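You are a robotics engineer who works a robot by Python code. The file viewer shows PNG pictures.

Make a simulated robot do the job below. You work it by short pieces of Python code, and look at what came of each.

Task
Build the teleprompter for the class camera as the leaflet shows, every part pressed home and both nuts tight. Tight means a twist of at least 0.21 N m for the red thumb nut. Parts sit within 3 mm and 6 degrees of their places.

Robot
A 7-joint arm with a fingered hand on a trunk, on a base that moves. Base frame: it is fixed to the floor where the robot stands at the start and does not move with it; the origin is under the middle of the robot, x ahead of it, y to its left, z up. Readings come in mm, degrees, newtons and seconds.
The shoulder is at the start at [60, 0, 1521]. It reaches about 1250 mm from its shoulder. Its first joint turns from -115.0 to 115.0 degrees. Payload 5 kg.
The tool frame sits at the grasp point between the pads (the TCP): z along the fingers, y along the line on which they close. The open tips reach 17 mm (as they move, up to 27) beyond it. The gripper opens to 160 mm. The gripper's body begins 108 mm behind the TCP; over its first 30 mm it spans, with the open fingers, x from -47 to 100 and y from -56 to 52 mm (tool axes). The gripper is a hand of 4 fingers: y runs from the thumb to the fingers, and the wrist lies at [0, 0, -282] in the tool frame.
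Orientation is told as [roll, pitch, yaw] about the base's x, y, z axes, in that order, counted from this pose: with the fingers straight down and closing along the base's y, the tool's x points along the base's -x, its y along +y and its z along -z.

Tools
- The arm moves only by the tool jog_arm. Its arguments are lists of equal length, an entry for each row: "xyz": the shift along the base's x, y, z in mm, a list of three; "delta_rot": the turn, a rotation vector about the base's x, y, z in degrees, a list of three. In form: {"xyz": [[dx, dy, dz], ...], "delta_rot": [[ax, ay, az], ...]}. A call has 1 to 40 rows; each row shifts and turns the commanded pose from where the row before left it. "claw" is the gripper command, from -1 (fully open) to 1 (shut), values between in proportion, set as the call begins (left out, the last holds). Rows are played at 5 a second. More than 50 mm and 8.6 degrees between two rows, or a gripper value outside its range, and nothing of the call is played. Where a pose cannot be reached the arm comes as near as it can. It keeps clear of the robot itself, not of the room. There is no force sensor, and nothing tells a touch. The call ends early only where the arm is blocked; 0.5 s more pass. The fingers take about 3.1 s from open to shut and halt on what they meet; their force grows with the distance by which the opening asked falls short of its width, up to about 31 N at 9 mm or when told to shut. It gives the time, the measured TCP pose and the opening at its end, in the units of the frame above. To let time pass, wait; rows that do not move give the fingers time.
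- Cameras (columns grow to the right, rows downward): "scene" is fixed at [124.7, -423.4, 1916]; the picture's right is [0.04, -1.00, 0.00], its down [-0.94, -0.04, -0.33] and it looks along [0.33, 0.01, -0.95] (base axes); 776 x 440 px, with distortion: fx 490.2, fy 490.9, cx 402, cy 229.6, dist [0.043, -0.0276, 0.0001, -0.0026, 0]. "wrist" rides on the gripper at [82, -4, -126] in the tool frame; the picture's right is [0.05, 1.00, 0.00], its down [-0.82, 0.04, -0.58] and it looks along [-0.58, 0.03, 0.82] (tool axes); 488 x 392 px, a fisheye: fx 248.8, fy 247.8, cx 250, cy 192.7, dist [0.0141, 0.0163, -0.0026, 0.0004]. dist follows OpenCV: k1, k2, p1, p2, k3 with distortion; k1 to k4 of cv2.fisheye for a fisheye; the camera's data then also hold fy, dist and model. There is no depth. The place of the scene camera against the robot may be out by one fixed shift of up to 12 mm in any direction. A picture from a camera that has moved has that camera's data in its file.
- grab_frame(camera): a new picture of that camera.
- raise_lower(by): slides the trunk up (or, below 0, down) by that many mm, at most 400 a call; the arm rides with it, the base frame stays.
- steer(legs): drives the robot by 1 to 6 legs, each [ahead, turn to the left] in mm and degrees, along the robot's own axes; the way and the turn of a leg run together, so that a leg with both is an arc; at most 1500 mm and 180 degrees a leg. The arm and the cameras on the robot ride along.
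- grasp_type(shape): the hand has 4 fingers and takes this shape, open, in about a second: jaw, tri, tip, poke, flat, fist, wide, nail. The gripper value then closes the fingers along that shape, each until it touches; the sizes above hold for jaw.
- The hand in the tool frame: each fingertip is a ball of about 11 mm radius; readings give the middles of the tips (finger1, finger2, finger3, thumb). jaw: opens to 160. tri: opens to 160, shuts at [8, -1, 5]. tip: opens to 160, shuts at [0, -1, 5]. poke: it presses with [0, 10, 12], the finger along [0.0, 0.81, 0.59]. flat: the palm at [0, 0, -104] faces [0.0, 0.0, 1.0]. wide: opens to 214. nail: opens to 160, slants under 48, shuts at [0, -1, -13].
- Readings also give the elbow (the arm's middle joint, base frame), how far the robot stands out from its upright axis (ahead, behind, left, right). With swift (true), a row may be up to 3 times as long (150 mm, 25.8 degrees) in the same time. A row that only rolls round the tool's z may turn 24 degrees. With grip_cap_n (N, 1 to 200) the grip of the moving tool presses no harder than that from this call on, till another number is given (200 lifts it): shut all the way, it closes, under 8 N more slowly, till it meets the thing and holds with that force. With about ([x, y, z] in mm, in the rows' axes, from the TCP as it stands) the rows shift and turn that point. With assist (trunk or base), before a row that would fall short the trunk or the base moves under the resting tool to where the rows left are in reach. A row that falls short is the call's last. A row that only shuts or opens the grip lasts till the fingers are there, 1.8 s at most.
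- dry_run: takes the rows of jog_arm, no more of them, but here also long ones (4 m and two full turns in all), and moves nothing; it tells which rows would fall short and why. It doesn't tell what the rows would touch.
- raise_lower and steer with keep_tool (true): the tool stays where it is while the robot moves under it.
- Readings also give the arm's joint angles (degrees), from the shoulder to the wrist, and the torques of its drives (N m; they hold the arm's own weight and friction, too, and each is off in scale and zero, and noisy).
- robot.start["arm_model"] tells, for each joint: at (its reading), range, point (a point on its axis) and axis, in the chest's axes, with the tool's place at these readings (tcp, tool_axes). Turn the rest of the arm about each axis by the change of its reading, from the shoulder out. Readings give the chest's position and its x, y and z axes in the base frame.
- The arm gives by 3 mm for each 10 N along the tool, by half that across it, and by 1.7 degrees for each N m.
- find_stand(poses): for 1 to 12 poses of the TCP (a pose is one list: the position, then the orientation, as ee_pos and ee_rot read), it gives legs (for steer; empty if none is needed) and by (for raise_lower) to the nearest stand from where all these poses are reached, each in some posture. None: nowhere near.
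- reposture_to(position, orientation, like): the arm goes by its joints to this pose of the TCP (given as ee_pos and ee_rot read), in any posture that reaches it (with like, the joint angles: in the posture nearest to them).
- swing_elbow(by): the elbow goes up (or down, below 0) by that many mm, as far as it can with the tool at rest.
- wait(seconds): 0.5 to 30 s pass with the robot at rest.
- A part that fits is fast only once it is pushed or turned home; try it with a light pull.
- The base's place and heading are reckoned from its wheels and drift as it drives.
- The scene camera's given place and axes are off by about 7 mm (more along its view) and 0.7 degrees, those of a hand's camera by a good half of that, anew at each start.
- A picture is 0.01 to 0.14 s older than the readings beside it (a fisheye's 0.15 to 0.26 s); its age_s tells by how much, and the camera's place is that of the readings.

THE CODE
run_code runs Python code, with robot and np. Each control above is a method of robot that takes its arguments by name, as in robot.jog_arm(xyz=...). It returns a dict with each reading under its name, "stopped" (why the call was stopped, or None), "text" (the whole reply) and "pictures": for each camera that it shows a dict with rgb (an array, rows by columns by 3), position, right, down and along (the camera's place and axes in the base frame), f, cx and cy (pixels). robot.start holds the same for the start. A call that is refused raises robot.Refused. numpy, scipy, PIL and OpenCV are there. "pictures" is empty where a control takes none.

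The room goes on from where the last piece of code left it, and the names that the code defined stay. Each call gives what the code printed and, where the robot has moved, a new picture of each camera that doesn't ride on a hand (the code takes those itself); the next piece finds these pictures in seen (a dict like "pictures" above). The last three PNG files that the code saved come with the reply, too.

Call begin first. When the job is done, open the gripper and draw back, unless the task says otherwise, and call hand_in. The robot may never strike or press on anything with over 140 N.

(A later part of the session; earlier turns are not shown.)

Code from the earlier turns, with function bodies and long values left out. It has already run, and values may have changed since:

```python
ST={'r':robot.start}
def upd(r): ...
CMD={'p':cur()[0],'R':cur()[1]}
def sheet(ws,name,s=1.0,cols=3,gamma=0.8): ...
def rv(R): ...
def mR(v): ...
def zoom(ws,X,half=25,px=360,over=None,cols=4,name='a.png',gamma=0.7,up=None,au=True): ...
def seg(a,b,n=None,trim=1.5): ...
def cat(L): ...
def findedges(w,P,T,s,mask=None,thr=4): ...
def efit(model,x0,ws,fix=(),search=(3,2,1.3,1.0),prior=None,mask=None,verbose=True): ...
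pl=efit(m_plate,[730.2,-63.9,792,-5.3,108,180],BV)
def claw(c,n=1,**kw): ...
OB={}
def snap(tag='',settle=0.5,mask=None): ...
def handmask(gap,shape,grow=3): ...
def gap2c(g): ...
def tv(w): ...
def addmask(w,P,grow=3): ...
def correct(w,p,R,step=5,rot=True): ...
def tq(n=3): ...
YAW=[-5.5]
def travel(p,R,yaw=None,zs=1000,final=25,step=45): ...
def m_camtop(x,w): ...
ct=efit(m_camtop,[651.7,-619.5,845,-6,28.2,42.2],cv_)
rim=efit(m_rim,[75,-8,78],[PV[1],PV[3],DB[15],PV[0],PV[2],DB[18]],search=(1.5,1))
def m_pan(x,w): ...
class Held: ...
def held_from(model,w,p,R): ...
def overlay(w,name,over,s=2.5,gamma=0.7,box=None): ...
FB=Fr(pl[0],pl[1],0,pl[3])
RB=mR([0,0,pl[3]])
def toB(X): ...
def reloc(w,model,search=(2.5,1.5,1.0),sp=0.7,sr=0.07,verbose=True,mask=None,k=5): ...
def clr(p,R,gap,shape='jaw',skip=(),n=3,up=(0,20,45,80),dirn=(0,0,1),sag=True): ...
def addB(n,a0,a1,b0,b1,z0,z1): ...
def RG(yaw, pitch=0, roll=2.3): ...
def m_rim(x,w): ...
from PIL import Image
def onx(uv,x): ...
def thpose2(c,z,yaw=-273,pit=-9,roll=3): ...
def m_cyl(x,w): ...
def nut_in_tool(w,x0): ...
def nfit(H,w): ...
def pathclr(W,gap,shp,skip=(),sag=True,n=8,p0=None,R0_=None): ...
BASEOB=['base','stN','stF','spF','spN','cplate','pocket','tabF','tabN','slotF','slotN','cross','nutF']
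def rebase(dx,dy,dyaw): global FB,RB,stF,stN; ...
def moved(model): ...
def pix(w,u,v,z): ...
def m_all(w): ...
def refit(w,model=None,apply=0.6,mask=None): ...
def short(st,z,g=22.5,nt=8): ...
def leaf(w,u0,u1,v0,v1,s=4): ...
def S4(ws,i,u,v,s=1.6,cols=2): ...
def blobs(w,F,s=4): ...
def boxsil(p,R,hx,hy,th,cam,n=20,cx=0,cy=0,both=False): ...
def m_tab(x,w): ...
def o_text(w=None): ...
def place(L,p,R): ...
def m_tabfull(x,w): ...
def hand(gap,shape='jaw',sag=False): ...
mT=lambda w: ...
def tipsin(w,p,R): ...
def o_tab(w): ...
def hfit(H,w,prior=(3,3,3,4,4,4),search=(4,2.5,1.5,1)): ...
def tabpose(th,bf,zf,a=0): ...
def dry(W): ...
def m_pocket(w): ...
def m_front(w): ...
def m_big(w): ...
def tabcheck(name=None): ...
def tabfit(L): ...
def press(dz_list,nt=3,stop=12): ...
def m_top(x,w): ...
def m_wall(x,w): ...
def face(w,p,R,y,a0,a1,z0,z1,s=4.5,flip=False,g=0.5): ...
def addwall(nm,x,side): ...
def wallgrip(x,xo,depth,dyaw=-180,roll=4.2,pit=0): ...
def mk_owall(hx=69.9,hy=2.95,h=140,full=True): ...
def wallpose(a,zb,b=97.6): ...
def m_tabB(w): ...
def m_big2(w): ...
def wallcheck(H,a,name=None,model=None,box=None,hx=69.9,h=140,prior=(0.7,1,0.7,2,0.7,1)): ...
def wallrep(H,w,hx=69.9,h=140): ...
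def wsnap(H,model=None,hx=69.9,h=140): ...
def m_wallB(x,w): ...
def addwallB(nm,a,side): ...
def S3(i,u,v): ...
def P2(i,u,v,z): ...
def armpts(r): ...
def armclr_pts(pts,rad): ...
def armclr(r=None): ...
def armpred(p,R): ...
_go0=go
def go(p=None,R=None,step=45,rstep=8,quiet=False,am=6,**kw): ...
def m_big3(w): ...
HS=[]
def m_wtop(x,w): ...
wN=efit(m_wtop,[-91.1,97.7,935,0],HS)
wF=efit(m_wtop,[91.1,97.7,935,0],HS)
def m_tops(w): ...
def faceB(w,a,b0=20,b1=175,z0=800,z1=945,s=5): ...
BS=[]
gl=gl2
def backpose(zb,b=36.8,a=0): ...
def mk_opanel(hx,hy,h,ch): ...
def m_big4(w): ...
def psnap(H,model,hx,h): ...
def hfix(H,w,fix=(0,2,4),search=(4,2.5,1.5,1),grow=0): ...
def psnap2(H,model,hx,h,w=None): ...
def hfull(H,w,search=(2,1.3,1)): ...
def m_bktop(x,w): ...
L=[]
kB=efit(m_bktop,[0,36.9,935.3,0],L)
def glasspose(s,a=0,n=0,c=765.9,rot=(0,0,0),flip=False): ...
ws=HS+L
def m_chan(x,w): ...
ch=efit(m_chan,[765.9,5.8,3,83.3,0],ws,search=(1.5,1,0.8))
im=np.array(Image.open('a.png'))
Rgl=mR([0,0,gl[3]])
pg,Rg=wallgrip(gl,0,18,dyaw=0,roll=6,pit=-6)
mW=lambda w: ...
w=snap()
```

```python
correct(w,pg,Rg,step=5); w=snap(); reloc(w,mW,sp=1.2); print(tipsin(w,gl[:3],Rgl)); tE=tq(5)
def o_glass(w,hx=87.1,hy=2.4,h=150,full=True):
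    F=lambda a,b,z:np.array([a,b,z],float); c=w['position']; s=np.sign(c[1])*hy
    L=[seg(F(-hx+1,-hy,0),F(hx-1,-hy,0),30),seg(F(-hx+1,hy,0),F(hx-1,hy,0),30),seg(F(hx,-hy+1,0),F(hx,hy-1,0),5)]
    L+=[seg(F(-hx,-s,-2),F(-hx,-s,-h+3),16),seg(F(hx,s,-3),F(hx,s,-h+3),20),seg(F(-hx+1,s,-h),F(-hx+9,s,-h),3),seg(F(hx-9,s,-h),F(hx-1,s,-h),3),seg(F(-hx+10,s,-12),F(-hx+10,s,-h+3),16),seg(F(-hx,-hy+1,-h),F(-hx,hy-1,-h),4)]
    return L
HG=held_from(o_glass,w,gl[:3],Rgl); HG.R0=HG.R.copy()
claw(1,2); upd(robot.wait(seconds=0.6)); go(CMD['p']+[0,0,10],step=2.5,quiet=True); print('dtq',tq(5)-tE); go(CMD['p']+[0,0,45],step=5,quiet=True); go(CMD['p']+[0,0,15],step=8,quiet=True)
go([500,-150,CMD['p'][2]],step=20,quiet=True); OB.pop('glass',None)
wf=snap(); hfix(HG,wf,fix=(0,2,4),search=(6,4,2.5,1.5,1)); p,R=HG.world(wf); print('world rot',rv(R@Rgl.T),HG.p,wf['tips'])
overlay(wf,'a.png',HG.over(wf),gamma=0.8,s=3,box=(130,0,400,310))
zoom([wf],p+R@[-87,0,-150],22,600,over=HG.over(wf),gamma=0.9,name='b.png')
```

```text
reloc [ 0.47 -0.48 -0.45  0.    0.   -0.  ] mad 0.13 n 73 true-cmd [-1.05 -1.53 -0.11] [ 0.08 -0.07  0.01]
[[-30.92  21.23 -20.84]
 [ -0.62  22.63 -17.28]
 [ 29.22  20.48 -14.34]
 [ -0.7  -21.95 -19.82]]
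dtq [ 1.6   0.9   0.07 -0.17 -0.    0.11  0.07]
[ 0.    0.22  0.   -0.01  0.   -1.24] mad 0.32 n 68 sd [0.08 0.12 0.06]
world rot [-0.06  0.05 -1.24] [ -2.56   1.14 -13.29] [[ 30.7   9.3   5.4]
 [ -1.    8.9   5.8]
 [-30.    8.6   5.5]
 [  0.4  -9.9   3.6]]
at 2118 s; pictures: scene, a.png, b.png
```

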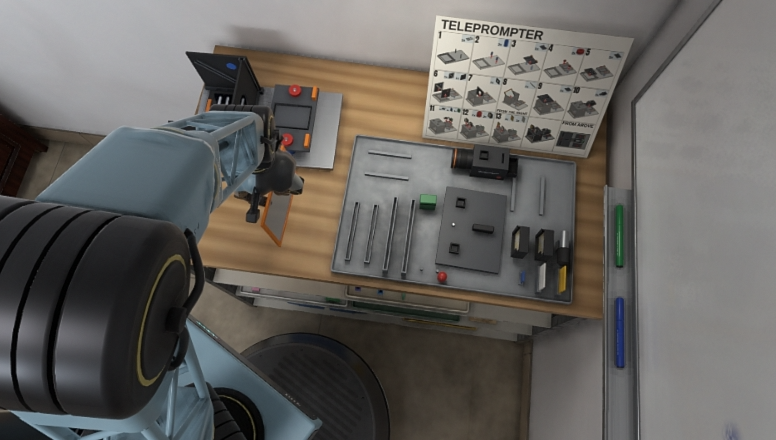

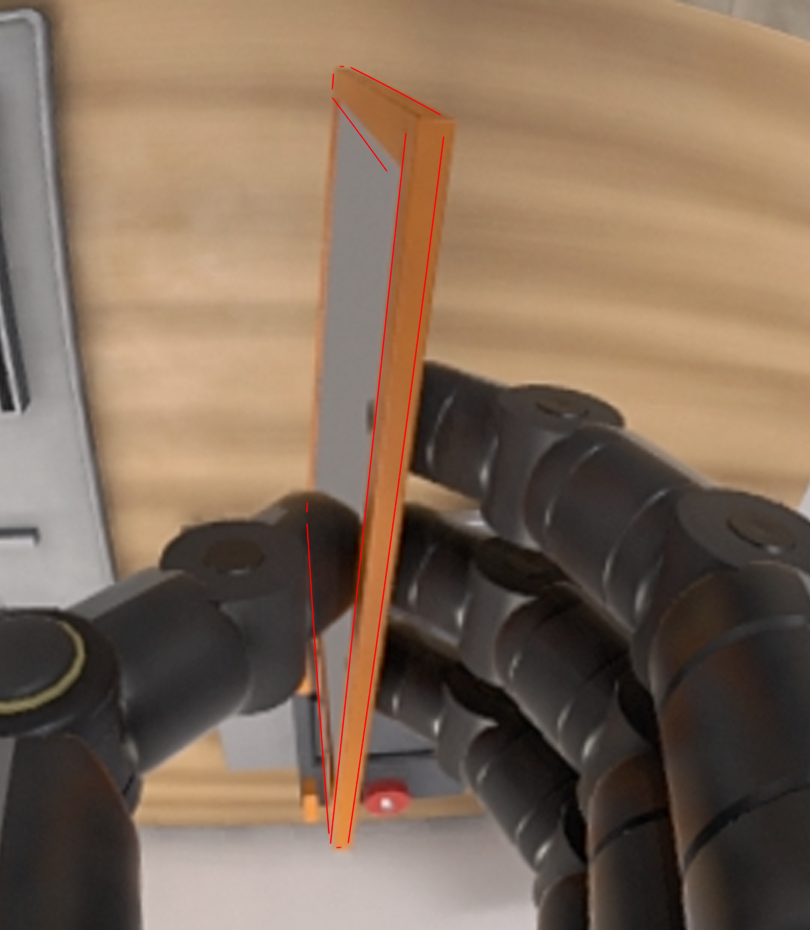

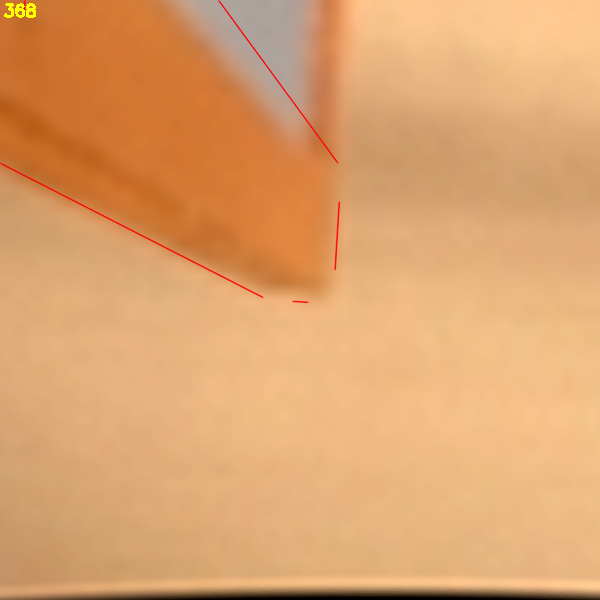

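```python
def orange(w):
    a=w['rgb'].astype(float); o=np.clip((a[...,0]-a[...,1])/(a[...,0]+12)*450,0,255); return np.dstack([o]*3).astype(np.uint8)
def o_glass(w,hx=87.0,hy=2.4,h=150):
    F=lambda a,b,z:np.array([a,b,z],float); c=w['position']; s=np.sign(c[1])*hy; e=-s if c[0]<-hx else s
    return [seg(F(-hx+1,-s,0),F(hx-1,-s,0),36),seg(F(-hx+11,s,-8),F(hx-12,s,-8),30),seg(F(hx,-hy+1,0),F(hx,hy-1,0),5),
            seg(F(-hx,e,-2),F(-hx,e,-h+3),20),seg(F(hx,s,-3),F(hx,s,-h+3),16),seg(F(-hx+1,s,-h),F(hx-1,s,-h),30),seg(F(-hx+10,s,-12),F(-hx+10,s,-h+12),16),seg(F(-hx,-hy+1,-h),F(-hx,hy-1,-h),4)]
def gfit(H,w,fix=(0,2,4),search=(6,4,2.5,1.5,1)):
    t=tv(w); t['rgb']=orange(w); t['mask']=handmask(w['gap'],w['shape'],1)
    x=efit(lambda x,w_:H.curves(H.p+H.R@x[:3],H.R@mR(x[3:]),w_),np.zeros(6),[t],fix=fix,search=search)
    H.p=H.p+H.R@x[:3]; H.R=H.R@mR(x[3:])
HG.model=o_glass; gfit(HG,wf); p,R=HG.world(wf); print('world rot',rv(R@Rgl.T),HG.p)
w2=dict(wf); w2['rgb']=orange(wf)
overlay(wf,'a.png',HG.over(wf),gamma=0.8,s=3,box=(190,0,320,310)); i1=np.array(Image.open('a.png')); overlay(w2,'a.png',HG.over(wf),gamma=1,s=3,box=(190,0,320,310)); Image.fromarray(np.hstack([i1,np.array(Image.open('a.png'))])).save('a.png')
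```

```text
[0.   1.24 0.   0.78 0.   0.21] mad 0.29 n 87 sd [0.08 0.05 0.05]
world rot [ 0.71 -0.04 -1.03] [ -2.58   2.37 -13.15]
at 2118 s; pictures: a.png
```

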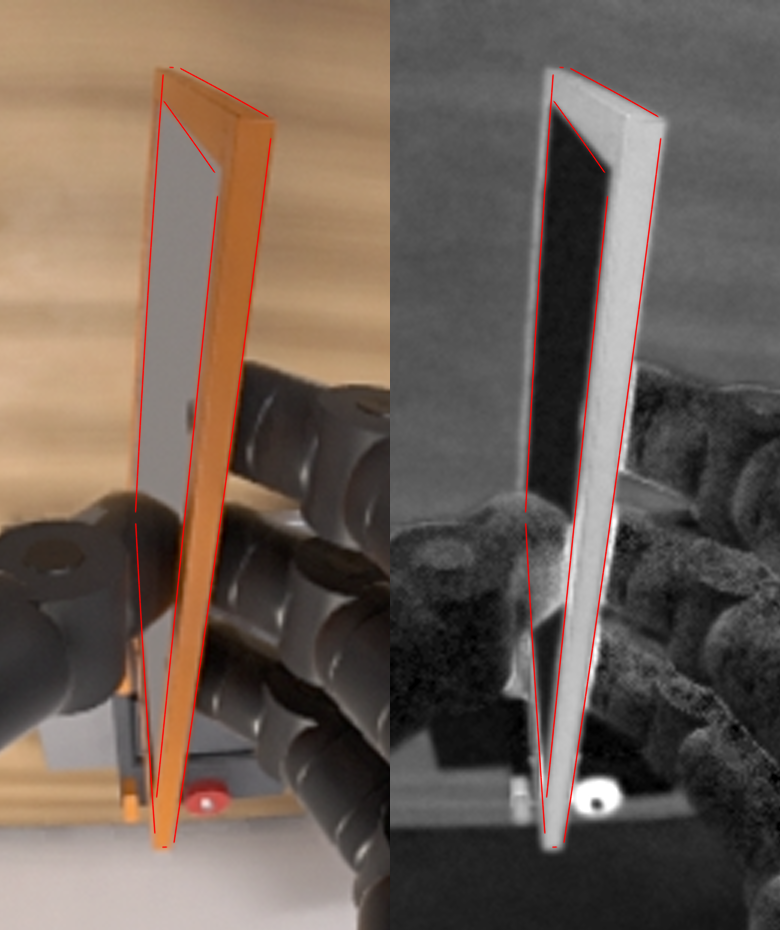

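```python
def o_glass(w,hx=87.0,hy=2.4,h=150):
    F=lambda a,b,z:np.array([a,b,z],float); c=w['position']; s=np.sign(c[1])*hy; e=-s if c[0]<-hx else s; sp=s*2.0/hy
    return [seg(F(-hx+1,-s,0),F(hx-1,-s,0),36),seg(F(-hx+11,s,-8),F(hx-12,s,-8),30),seg(F(hx,-hy+1,0),F(hx,hy-1,0),5),
            seg(F(-hx,e,-2),F(-hx,e,-h+3),20),seg(F(hx-10,sp,-12),F(hx-10,sp,-h+12),16),seg(F(-hx+12,sp,-h+8),F(hx-12,sp,-h+8),36),seg(F(-hx+10,s,-12),F(-hx+10,s,-h+12),16),seg(F(-hx,-hy+1,-h),F(-hx,hy-1,-h),4)]
HG.model=o_glass; gfit(HG,wf,search=(3,2,1.2)); p,R=HG.world(wf); print('world rot',rv(R@Rgl.T),HG.p); HG.R0=HG.R.copy()
pe,Re=HG.toolpose(*glasspose(-40,c=765.5))
go([510,-60,940],Re,step=8,rstep=3,quiet=True)
wt=snap(); 
best=None
for ang in(0,-2,-4,-6,-8,-10):
    Hh=Held(o_glass,HG.p,HG.R); c=np.array([0,0,-18.]); Rn=HG.R@mR([-ang,0,0]); Hh.p=HG.p+HG.R@c-Rn@c; Hh.R=Rn
    t=tv(wt); t['rgb']=orange(wt); t['mask']=handmask(wt['gap'],'jaw',1); P,T=cat(Hh.curves(Hh.p,Hh.R,t)); print(ang,findedges(t,P,T,2,thr=25)[2].sum())
overlay(wt,'a.png',HG.over(wt),gamma=0.8,s=3,box=(130,0,400,310)); print(wt['tips'])
```

```text
[ 0.   -0.06  0.   -0.32  0.   -0.17] mad 0.27 n 118 sd [0.06 0.04 0.04]
world rot [ 0.39 -0.   -1.19] [ -2.57   2.31 -13.16]
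0 94.0
-2 123.0
-4 66.0
-6 52.0
-8 75.0
-10 19.0
[[ 30.7   9.3   5.4]
 [ -1.    8.9   5.8]
 [-29.5   8.3   5.1]
 [  0.3 -11.    4. ]]
at 2122 s; pictures: scene, a.png
```

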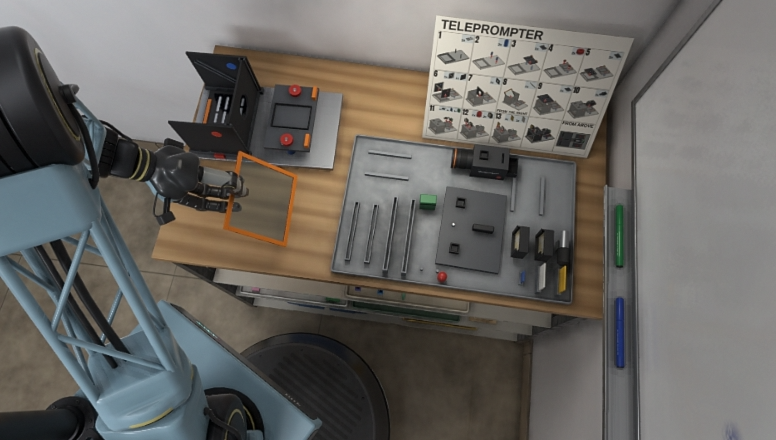

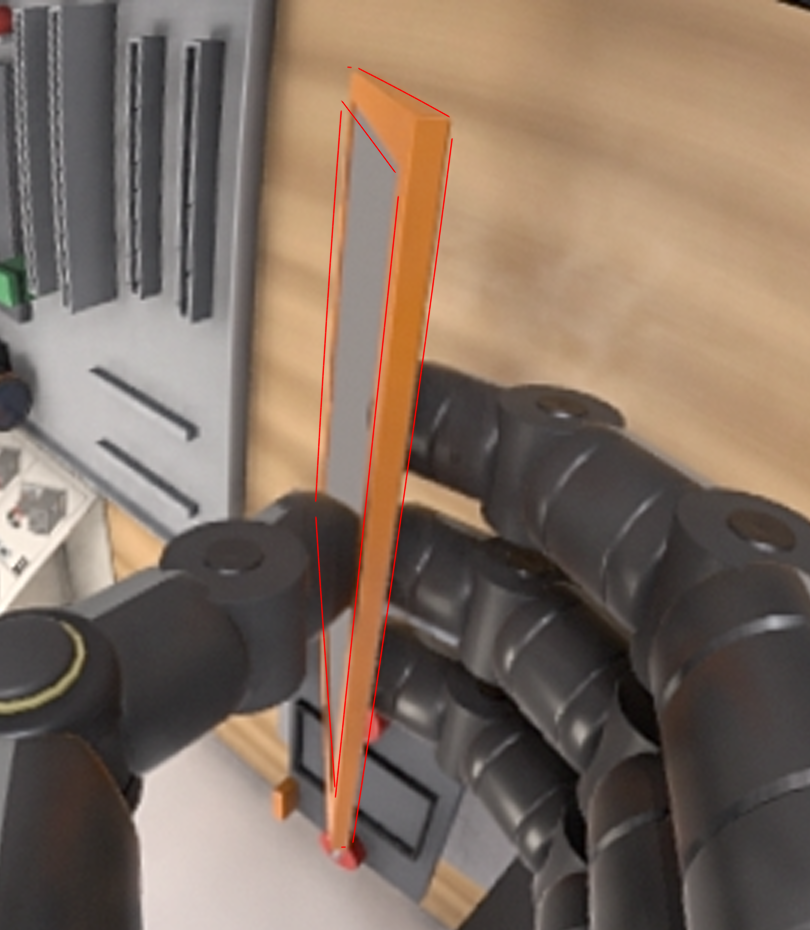

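```python
c=np.array([0,0,-18.]); Rn=HG.R@mR([2,0,0]); HG.p=HG.p+HG.R@c-Rn@c; HG.R=Rn
gfit(HG,wt,search=(2.5,1.5,1)); upd(robot.wait(seconds=5)); wt2=snap(); gfit(HG,wt2,search=(2.5,1.5,1)); print(rv(HG.R0.T@HG.R))
CC=765.5
pe,Re=HG.toolpose(*glasspose(-42,c=CC))
W=[(np.array([510,0,1060.]),Re),(np.array([600,pe[1]+25,1075.]),Re),(pe+[0,20,25],Re),(pe,Re)]
print(dry(W+[HG.toolpose(*glasspose(150,c=CC))]),[armpred(*x) for x in W])
for p,R in W: go(p,R,step=18,quiet=True); print(ST['r']['joint angles'],armclr())
YAW[0]=pl[3]
def m_hood(w):
    cam=toB(w['position']); L=m_tops(w)+m_bktop(kB,w)+m_tabB(w)+m_front(w)[:1]
    for s in(1,-1):
        for a in(87.9,93.8): L.append(seg(FB(s*a,167.5,812),FB(s*a,167.5,933),14))
    return L
def gsnap(name=None,fit=True,model=None):
    w=snap()
    if fit: gfit(HG,w,search=(2.5,1.5,1))
    p,R=HG.world(w); addmask(w,[p+R@[x,y,z] for x in(-87,87) for y in(-3,3) for z in(0,-150)],2); reloc(w,model or m_hood); grep(w)
    if name: overlay(w,name,HG.over(w)+[l[0] for l in (model or m_hood)(w)],gamma=0.6)
    return w
def grep(w):
    p,R=HG.world(w); out=[]
    for x,z in((-87,-150),(87,-150),(0,0)):
        q=toB(p+R@[x,0,z]); out.append('a %.1f s %.1f n %.1f'%(q[0],((150.1-q[1])+(150.1+CC-q[2]))/2**.5,(q[2]-q[1]-CC)/2**.5))
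    print(' | '.join(out))
w=gsnap('a.png')
```

```text
[ 0.   -0.03  0.    0.02  0.   -0.12] mad 0.26 n 107 sd [0.06 0.04 0.05]
[0.   0.01 0.   0.01 0.   0.06] mad 0.25 n 110 sd [0.06 0.04 0.04]
[ 2.04  0.   -0.06]
every row is in reach
fingertips at the last pose, as now bent (base frame): [[728.0, 78.0, 895.0], [758.0, 80.0, 897.0], [788.0, 80.0, 900.0], [758.0, 66.0, 911.0]] [(263.6, 'shelf'), (303.4, 'shelf'), (209.5, 'shelf'), (201.1, 'shelf')]
[-42.8, 22.5, 30.3, 119.8, -46.9, 74.9, -25.2] (263.9, 'shelf')
[-60.3, 43.6, 31.1, 82.5, -46.2, 96.2, -24.6] (257.9, 'shelf')
[-60.8, 58.4, 26.9, 52.5, -53.7, 102.3, -41.7] (173.6, 'shelf')
[-59.0, 57.6, 26.5, 57.5, -53.7, 98.8, -39.9] (165.3, 'shelf')
[ 0.   -0.48  0.    0.86  0.    0.35] mad 0.18 n 123 sd [0.05 0.03 0.03]
reloc [-1.58  0.96  0.72  0.    0.01 -0.01] mad 0.21 n 206 true-cmd [-2.14  0.2   0.15] [0.14 0.02 0.37]
a -88.6 s -41.8 n -1.1 | a 85.4 s -42.6 n -3.0 | a -2.2 s -192.2 n 0.6
at 2137 s; pictures: scene, a.png
```

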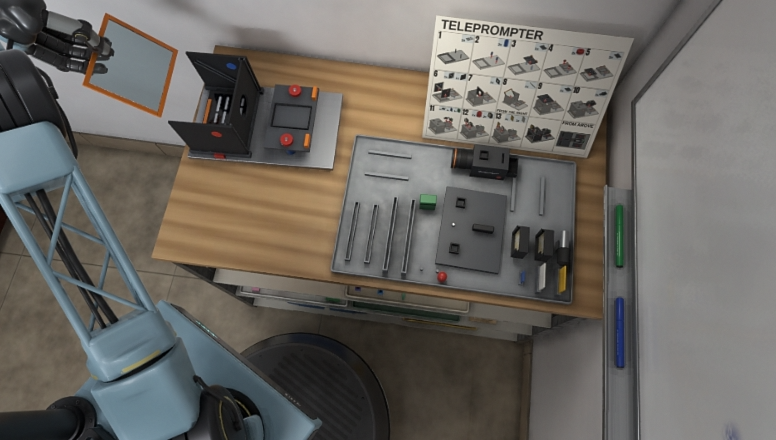

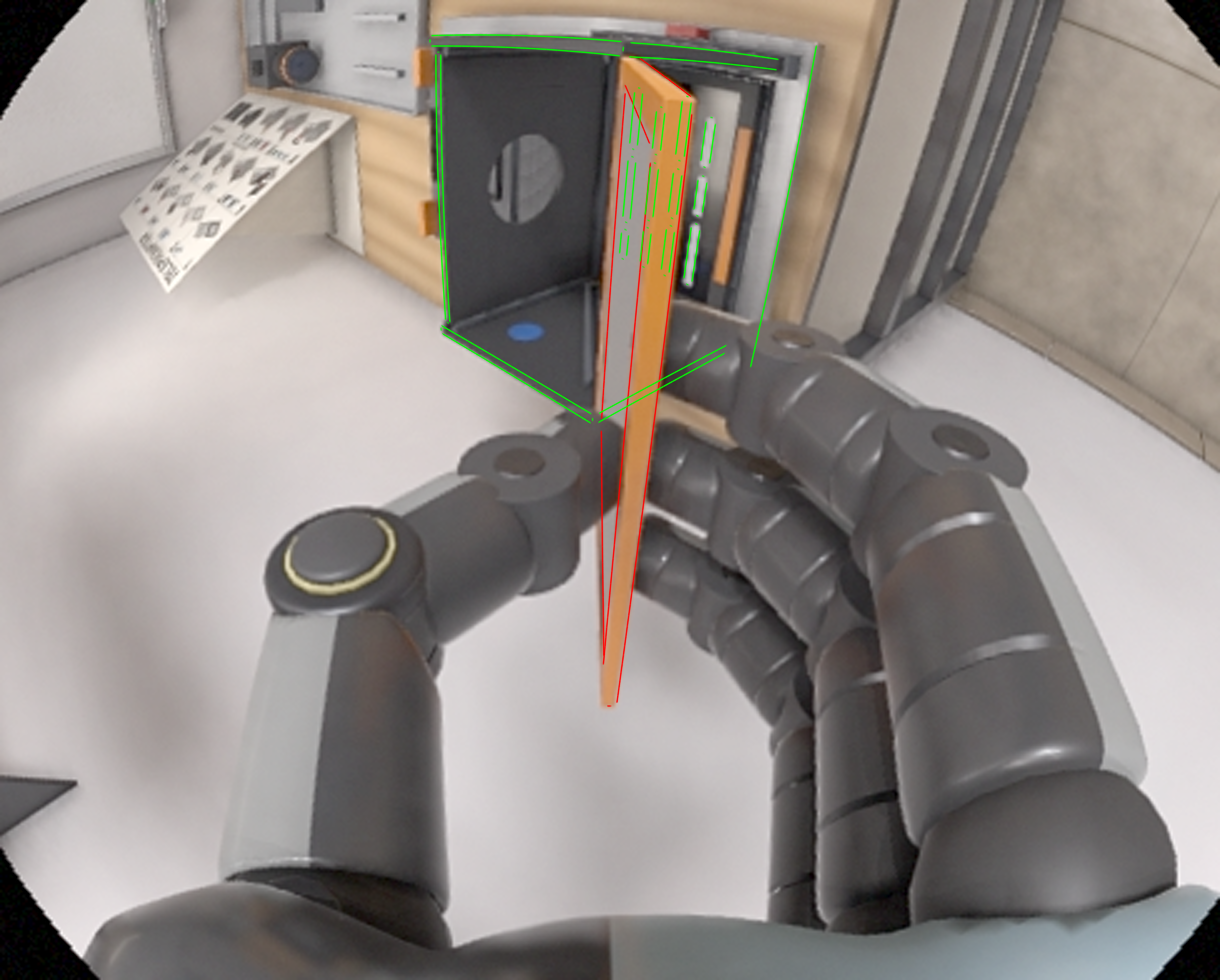

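```python
import inspect
w=gsnap('g.png') if True else None
```

```text
[0.   0.02 0.   0.01 0.   0.01] mad 0.17 n 118 sd [0.05 0.03 0.03]
reloc [-0.33  0.44  0.89 -0.    0.01 -0.  ] mad 0.20 n 207 true-cmd [-1.99  0.57  0.77] [0.15 0.01 0.36]
a -88.5 s -42.5 n -1.0 | a 85.5 s -43.3 n -2.9 | a -2.1 s -192.9 n 0.7
at 2138 s; pictures: scene, g.png
```

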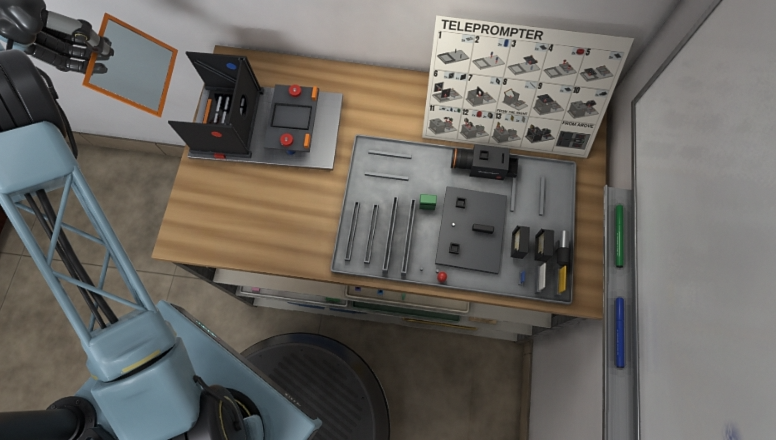

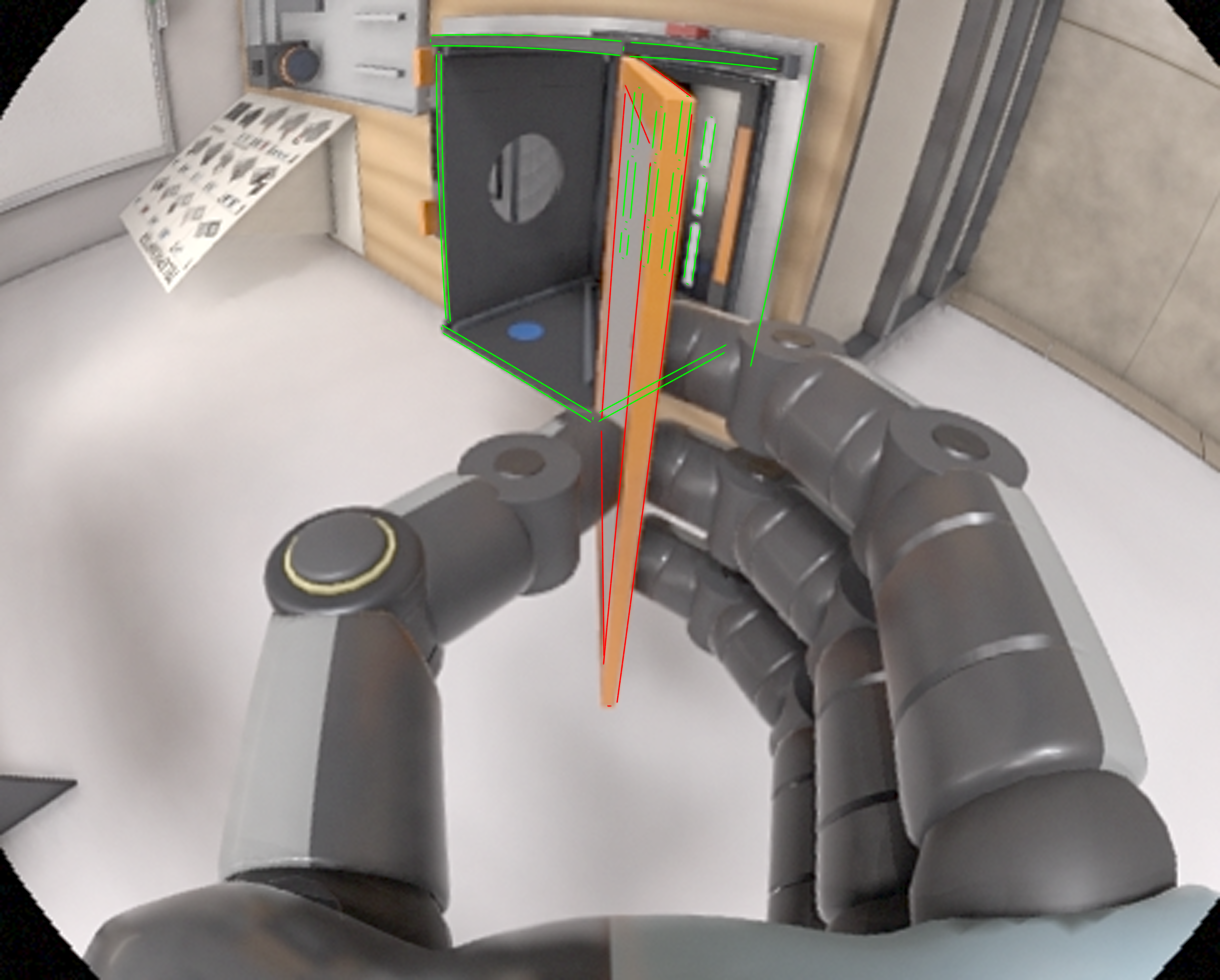

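```python
correct(w,*HG.toolpose(*glasspose(-34,c=CC)),step=4)
w=gsnap('g.png')
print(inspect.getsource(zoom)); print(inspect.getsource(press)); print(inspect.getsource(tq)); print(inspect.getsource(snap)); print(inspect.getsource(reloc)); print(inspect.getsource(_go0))
```

```text
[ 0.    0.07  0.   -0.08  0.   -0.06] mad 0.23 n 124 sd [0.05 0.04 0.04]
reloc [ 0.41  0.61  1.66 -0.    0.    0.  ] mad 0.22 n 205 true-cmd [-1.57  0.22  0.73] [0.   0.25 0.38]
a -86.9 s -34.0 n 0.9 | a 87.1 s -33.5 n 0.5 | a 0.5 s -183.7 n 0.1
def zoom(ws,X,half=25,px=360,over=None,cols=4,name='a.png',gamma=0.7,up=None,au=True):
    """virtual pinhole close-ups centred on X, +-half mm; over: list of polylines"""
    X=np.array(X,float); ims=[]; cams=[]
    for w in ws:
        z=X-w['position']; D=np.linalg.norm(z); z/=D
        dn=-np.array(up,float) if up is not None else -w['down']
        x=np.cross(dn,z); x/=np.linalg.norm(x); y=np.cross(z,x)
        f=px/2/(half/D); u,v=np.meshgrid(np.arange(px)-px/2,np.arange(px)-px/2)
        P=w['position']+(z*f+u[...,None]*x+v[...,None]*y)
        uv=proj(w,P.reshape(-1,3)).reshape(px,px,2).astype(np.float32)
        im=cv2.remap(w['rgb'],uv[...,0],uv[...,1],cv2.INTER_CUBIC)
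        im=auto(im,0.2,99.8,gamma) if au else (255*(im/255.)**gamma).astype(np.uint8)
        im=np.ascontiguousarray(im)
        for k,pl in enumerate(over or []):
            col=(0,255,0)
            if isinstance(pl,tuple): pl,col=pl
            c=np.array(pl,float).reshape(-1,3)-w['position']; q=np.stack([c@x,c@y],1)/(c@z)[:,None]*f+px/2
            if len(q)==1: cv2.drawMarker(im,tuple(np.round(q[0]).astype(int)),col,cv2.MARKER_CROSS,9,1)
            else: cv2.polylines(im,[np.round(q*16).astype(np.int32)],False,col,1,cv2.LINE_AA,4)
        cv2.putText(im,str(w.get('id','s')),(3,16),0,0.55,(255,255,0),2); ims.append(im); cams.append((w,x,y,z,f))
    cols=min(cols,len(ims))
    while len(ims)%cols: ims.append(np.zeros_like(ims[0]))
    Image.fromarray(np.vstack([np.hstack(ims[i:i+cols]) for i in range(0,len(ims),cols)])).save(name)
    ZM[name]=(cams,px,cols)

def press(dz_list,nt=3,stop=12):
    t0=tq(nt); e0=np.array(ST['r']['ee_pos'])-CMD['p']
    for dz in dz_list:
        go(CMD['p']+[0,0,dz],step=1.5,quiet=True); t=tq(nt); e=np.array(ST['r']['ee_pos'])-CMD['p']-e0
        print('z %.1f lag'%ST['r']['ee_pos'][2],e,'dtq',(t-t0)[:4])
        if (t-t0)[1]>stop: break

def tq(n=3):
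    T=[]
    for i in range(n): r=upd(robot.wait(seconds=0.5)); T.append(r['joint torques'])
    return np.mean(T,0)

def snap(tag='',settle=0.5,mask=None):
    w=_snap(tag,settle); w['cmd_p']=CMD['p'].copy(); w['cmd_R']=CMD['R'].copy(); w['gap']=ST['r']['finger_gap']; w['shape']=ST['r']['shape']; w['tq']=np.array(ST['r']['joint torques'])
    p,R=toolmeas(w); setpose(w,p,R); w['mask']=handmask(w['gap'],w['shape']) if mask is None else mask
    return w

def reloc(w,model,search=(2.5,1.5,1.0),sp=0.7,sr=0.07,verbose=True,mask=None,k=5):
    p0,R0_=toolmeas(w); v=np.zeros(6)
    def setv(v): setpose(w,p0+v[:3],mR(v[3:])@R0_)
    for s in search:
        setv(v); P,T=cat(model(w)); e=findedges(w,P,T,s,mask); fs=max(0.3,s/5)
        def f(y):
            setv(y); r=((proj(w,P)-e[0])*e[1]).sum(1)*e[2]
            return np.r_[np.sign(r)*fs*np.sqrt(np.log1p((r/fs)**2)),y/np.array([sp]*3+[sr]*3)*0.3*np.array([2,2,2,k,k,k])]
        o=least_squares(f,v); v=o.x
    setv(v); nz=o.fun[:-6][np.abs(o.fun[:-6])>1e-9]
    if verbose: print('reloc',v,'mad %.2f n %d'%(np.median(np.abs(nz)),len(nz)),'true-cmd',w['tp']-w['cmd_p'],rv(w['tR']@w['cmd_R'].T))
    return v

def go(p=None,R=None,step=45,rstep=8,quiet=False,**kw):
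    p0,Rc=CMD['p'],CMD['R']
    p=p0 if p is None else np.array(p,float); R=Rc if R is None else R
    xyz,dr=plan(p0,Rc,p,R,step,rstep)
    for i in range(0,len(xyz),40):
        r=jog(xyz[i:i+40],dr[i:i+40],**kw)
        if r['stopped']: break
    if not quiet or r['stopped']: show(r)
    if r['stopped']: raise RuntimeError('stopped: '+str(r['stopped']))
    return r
at 2139 s; pictures: scene, g.png
```

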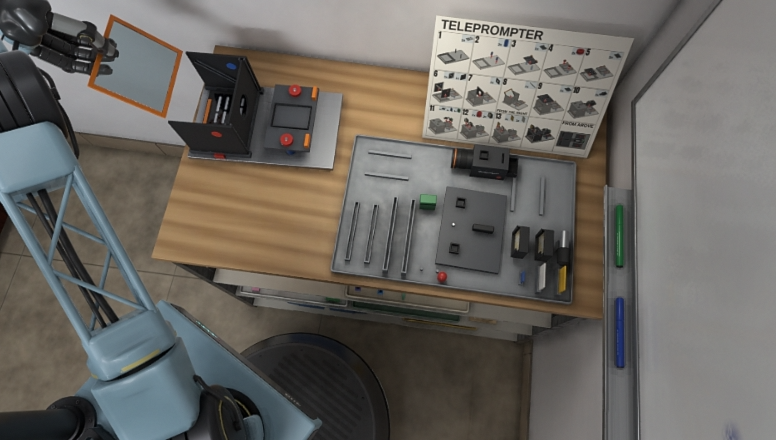

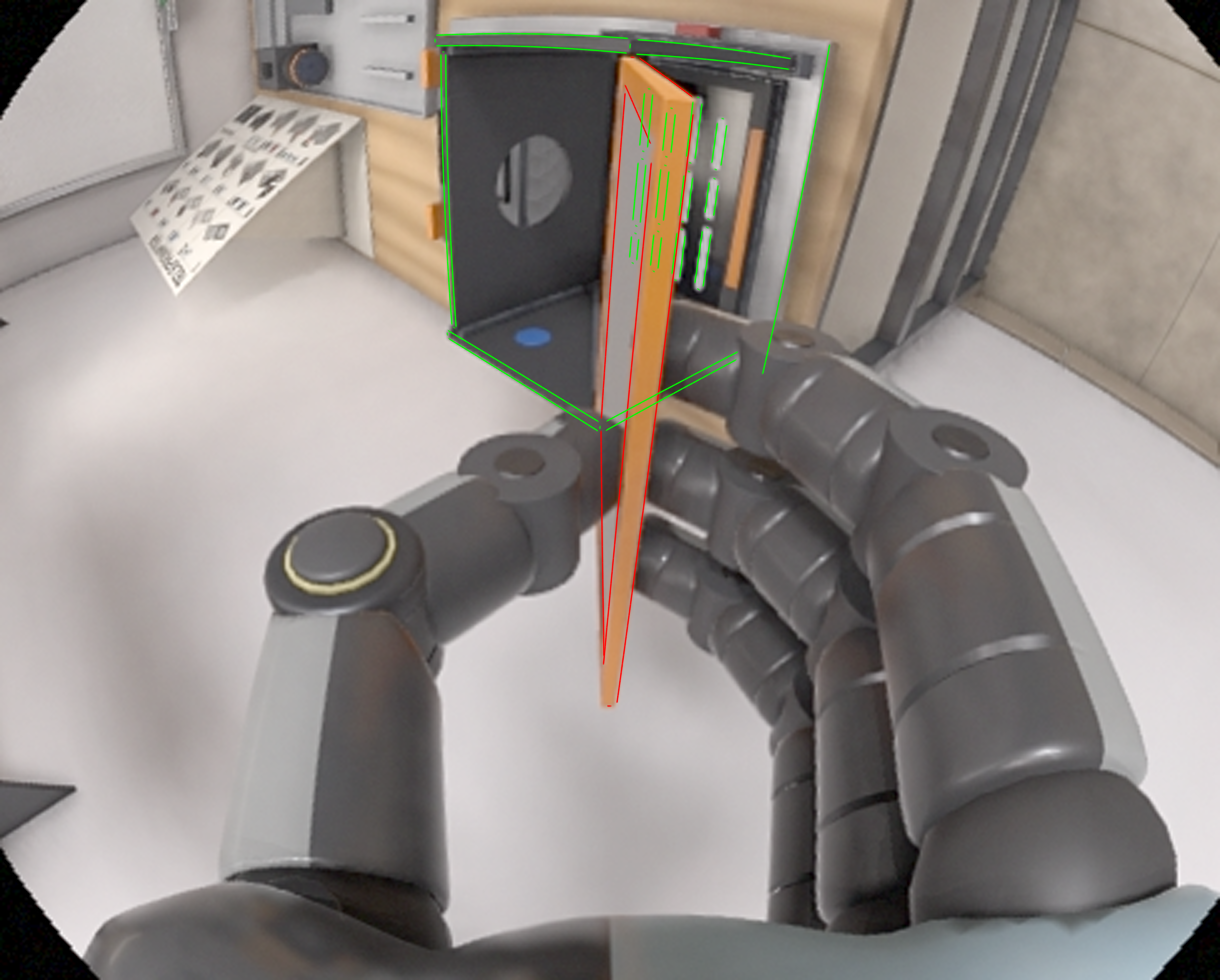

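```python
dch=RB@np.array([0,-1,-1])/2**.5; nch=RB@np.array([0,-1,1])/2**.5
ws=[w]
for k in range(3):
    go(CMD['p']+dch*5,step=2.5,quiet=True); w=gsnap('g.png'); ws.append(w); print('tq',w['tq'])
zoom(ws,FB(-88,167,935),half=20,px=400,name='z.png')
```

```text
[ 0.   -0.07  0.    0.07  0.    0.02] mad 0.18 n 127 sd [0.05 0.03 0.04]
reloc [-0.08  0.55  0.86 -0.    0.    0.  ] mad 0.18 n 206 true-cmd [-1.4  -0.14  0.6 ] [0.09 0.23 0.36]
a -86.7 s -28.6 n 0.7 | a 87.3 s -28.2 n 0.4 | a 0.7 s -178.4 n 0.3
tq [ -0.32 -52.52   4.23 -17.19  -0.82   0.87  -0.04]
[ 0.   -0.29  0.    0.8   0.   -0.44] mad 0.20 n 118 sd [0.04 0.03 0.04]
reloc [ 0.27  0.74  0.73  0.    0.   -0.  ] mad 0.19 n 194 true-cmd [-2.21  0.75  1.7 ] [ 0.04 -0.04  0.18]
a -87.4 s -24.9 n -2.0 | a 86.6 s -24.7 n -0.0 | a -0.2 s -174.8 n 0.8
tq [  2.65 -49.07   2.28 -16.23  -0.73   0.81   0.02]
[ 0.   -0.13  0.   -1.14  0.   -1.13] mad 0.25 n 101 sd [0.04 0.05 0.04]
reloc [-0.4   0.7   0.35  0.    0.01 -0.  ] mad 0.19 n 198 true-cmd [-1.34  1.6   2.02] [ 0.05 -0.35  0.49]
a -85.6 s -20.1 n -1.1 | a 88.3 s -21.2 n 4.3 | a 0.5 s -170.6 n 0.5
tq [  3.69 -47.86   2.78 -15.26  -0.91   0.87  -0.05]
at 2143 s; pictures: scene, g.png, z.png
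```

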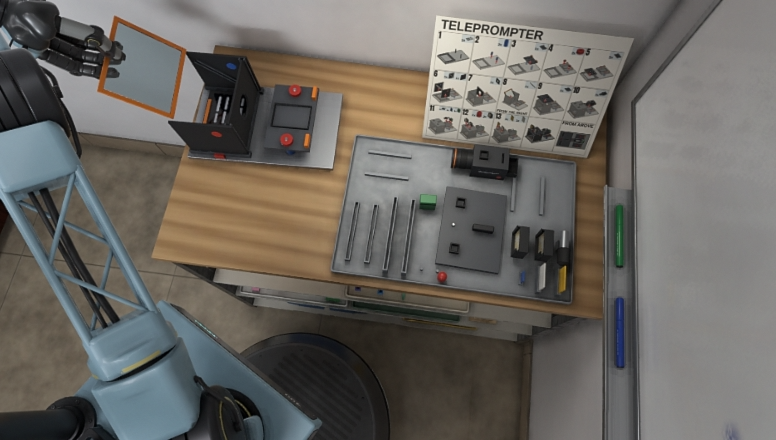

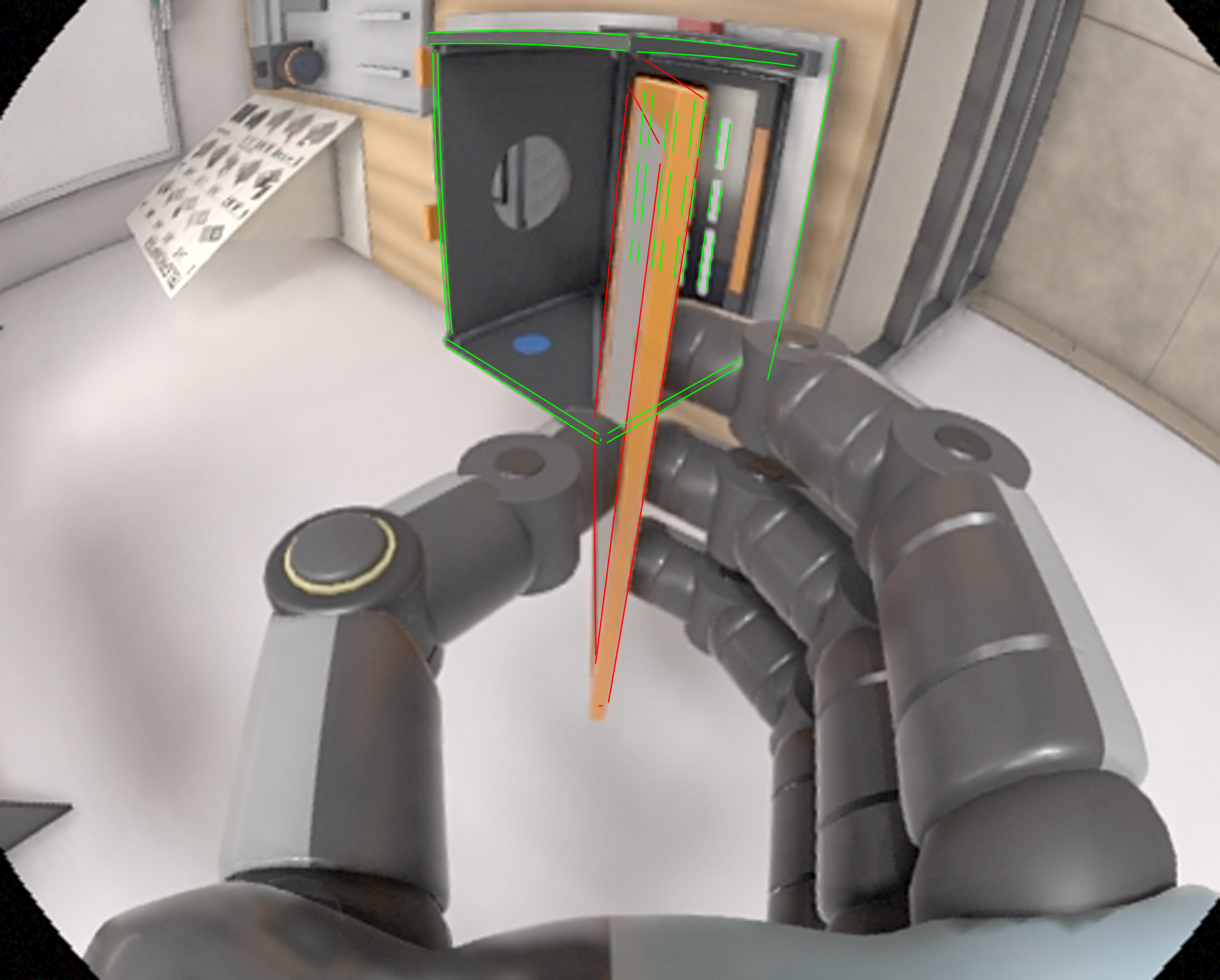

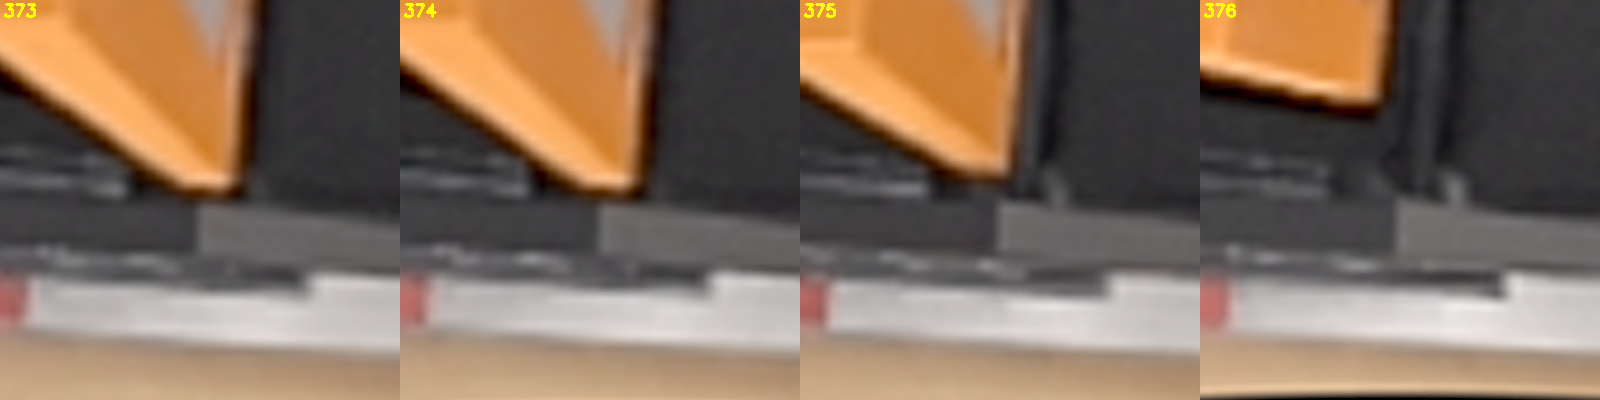

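```python
HG0=(HG.p.copy(),HG.R.copy())
go(CMD['p']-dch*22,step=4,quiet=True); w=snap()
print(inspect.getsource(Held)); print(HG.model if hasattr(HG,'model') else HG.__dict__.keys())
overlay(w,'g.png',HG.over(w),gamma=0.6)
```

```text
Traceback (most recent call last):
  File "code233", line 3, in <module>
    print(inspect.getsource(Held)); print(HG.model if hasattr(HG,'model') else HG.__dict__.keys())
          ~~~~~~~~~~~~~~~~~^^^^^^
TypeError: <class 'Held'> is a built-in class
at 2146 s; pictures: scene
```

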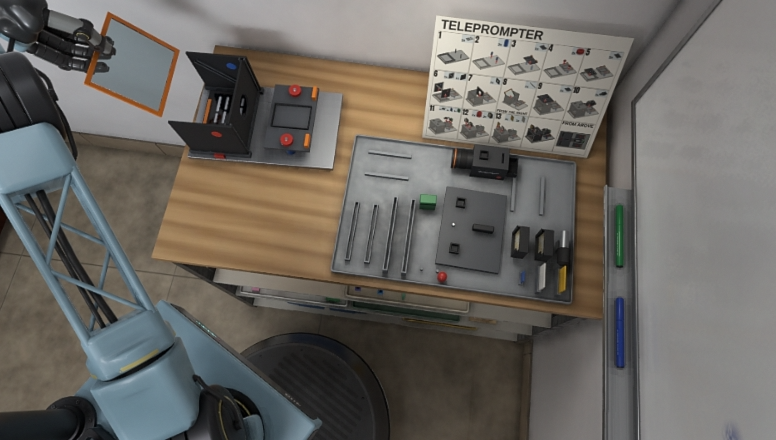

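```python
print(HG.__dict__)
overlay(w,'g.png',HG.over(w),gamma=0.6)
```

```text
{'model': <function o_glass at 0x7faeeca0bce0>, 'p': array([ -2.55,   0.8 , -13.26]), 'R': array([[-0.99, -0.04, -0.1 ],
       [-0.05,  1.  ,  0.05],
       [ 0.1 ,  0.06, -0.99]]), 'R0': array([[-0.99, -0.02, -0.1 ],
       [-0.03,  0.99,  0.1 ],
       [ 0.1 ,  0.1 , -0.99]])}
at 2146 s; pictures: g.png
```

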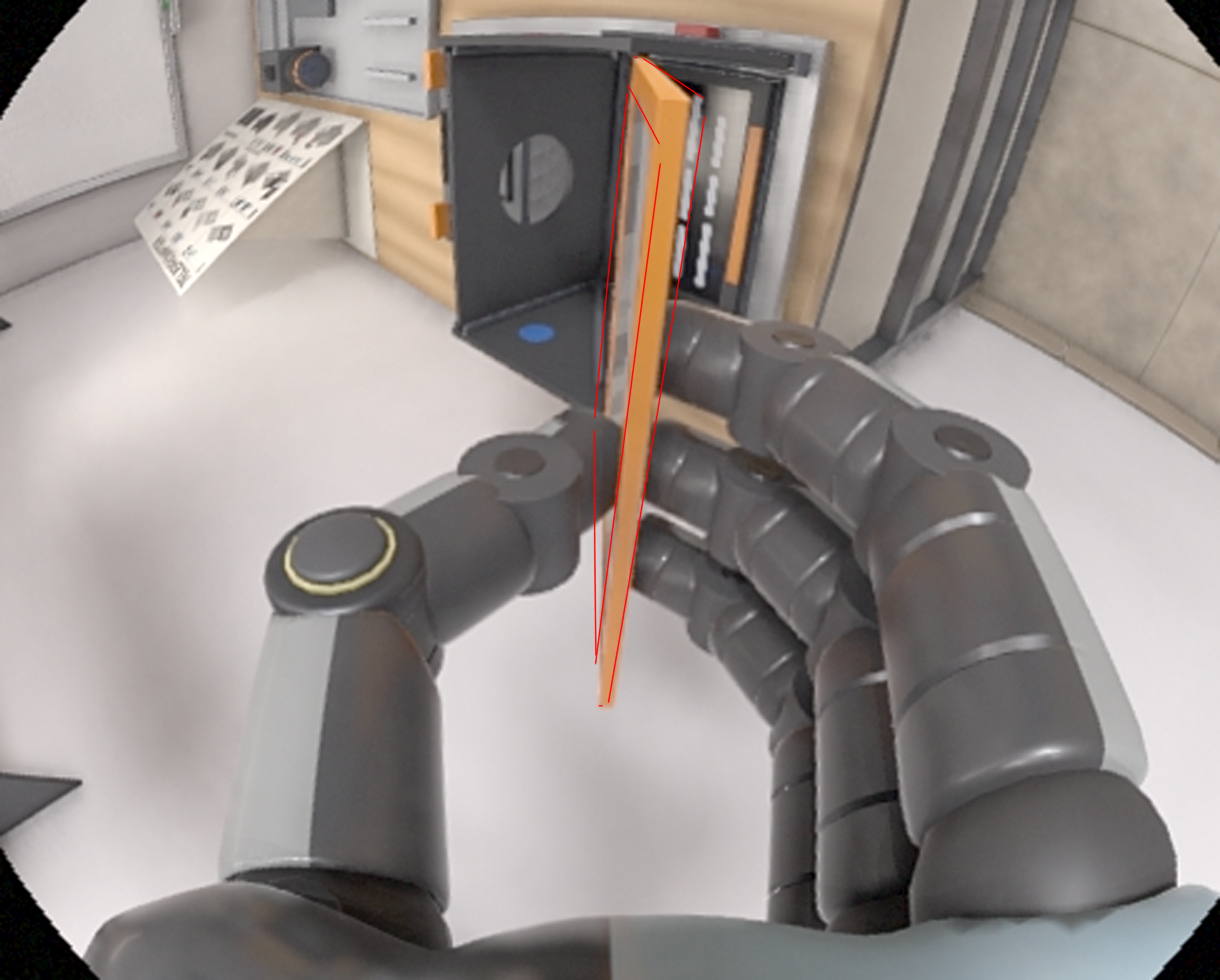

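```python
HG.p,HG.R=HG0[0].copy(),HG0[1].copy()
gfit(HG,w); gfit(HG,w,fix=(0,2),search=(2,1.5,1))
w=gsnap('g.png')
print(rv(HG0[1].T@HG.R),HG.p-HG0[0])
for tw in (15,-15):
    W=[HG.toolpose(*glasspose(s,a=-0.7,c=CC,rot=(0,0,t))) for s,t in ((-38,0),(-38,tw),(-7,tw),(-7,0))]
    print(dry(W)); print([armpred(*x) for x in W])
```

```text
[ 0.   -0.07  0.    0.42  0.    1.3 ] mad 0.28 n 116 sd [0.06 0.04 0.05]
[ 0.   -0.02  0.    0.03  0.46  0.08] mad 0.25 n 117 sd [0.06 0.04 0.07 0.05]
[ 0.   -0.01  0.    0.01  0.   -0.02] mad 0.24 n 118 sd [0.06 0.04 0.04]
reloc [ 0.23  0.86  0.76 -0.    0.   -0.  ] mad 0.21 n 206 true-cmd [-0.43 -0.93  0.92] [ 0.01  0.21 -0.02]
a -87.5 s -41.4 n 1.1 | a 86.5 s -38.8 n 2.3 | a 1.7 s -190.1 n 1.6
[0.45 0.46 1.36] [ 0.   -0.09 -0.01]
every row is in reach
fingertips at the last pose, as now bent (base frame): [[735.0, 190.0, 1005.0], [765.0, 192.0, 1007.0], [795.0, 192.0, 1010.0], [765.0, 177.0, 1021.0]]
[(204.7, 'shelf'), (198.3, 'shelf'), (190.2, 'shelf'), (196.7, 'shelf')]
every row is in reach
fingertips at the last pose, as now bent (base frame): [[735.0, 190.0, 1005.0], [765.0, 192.0, 1007.0], [795.0, 192.0, 1010.0], [765.0, 177.0, 1021.0]]
[(204.7, 'shelf'), (210.7, 'shelf'), (202.7, 'shelf'), (196.7, 'shelf')]
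at 2146 s; pictures: scene, g.png
```

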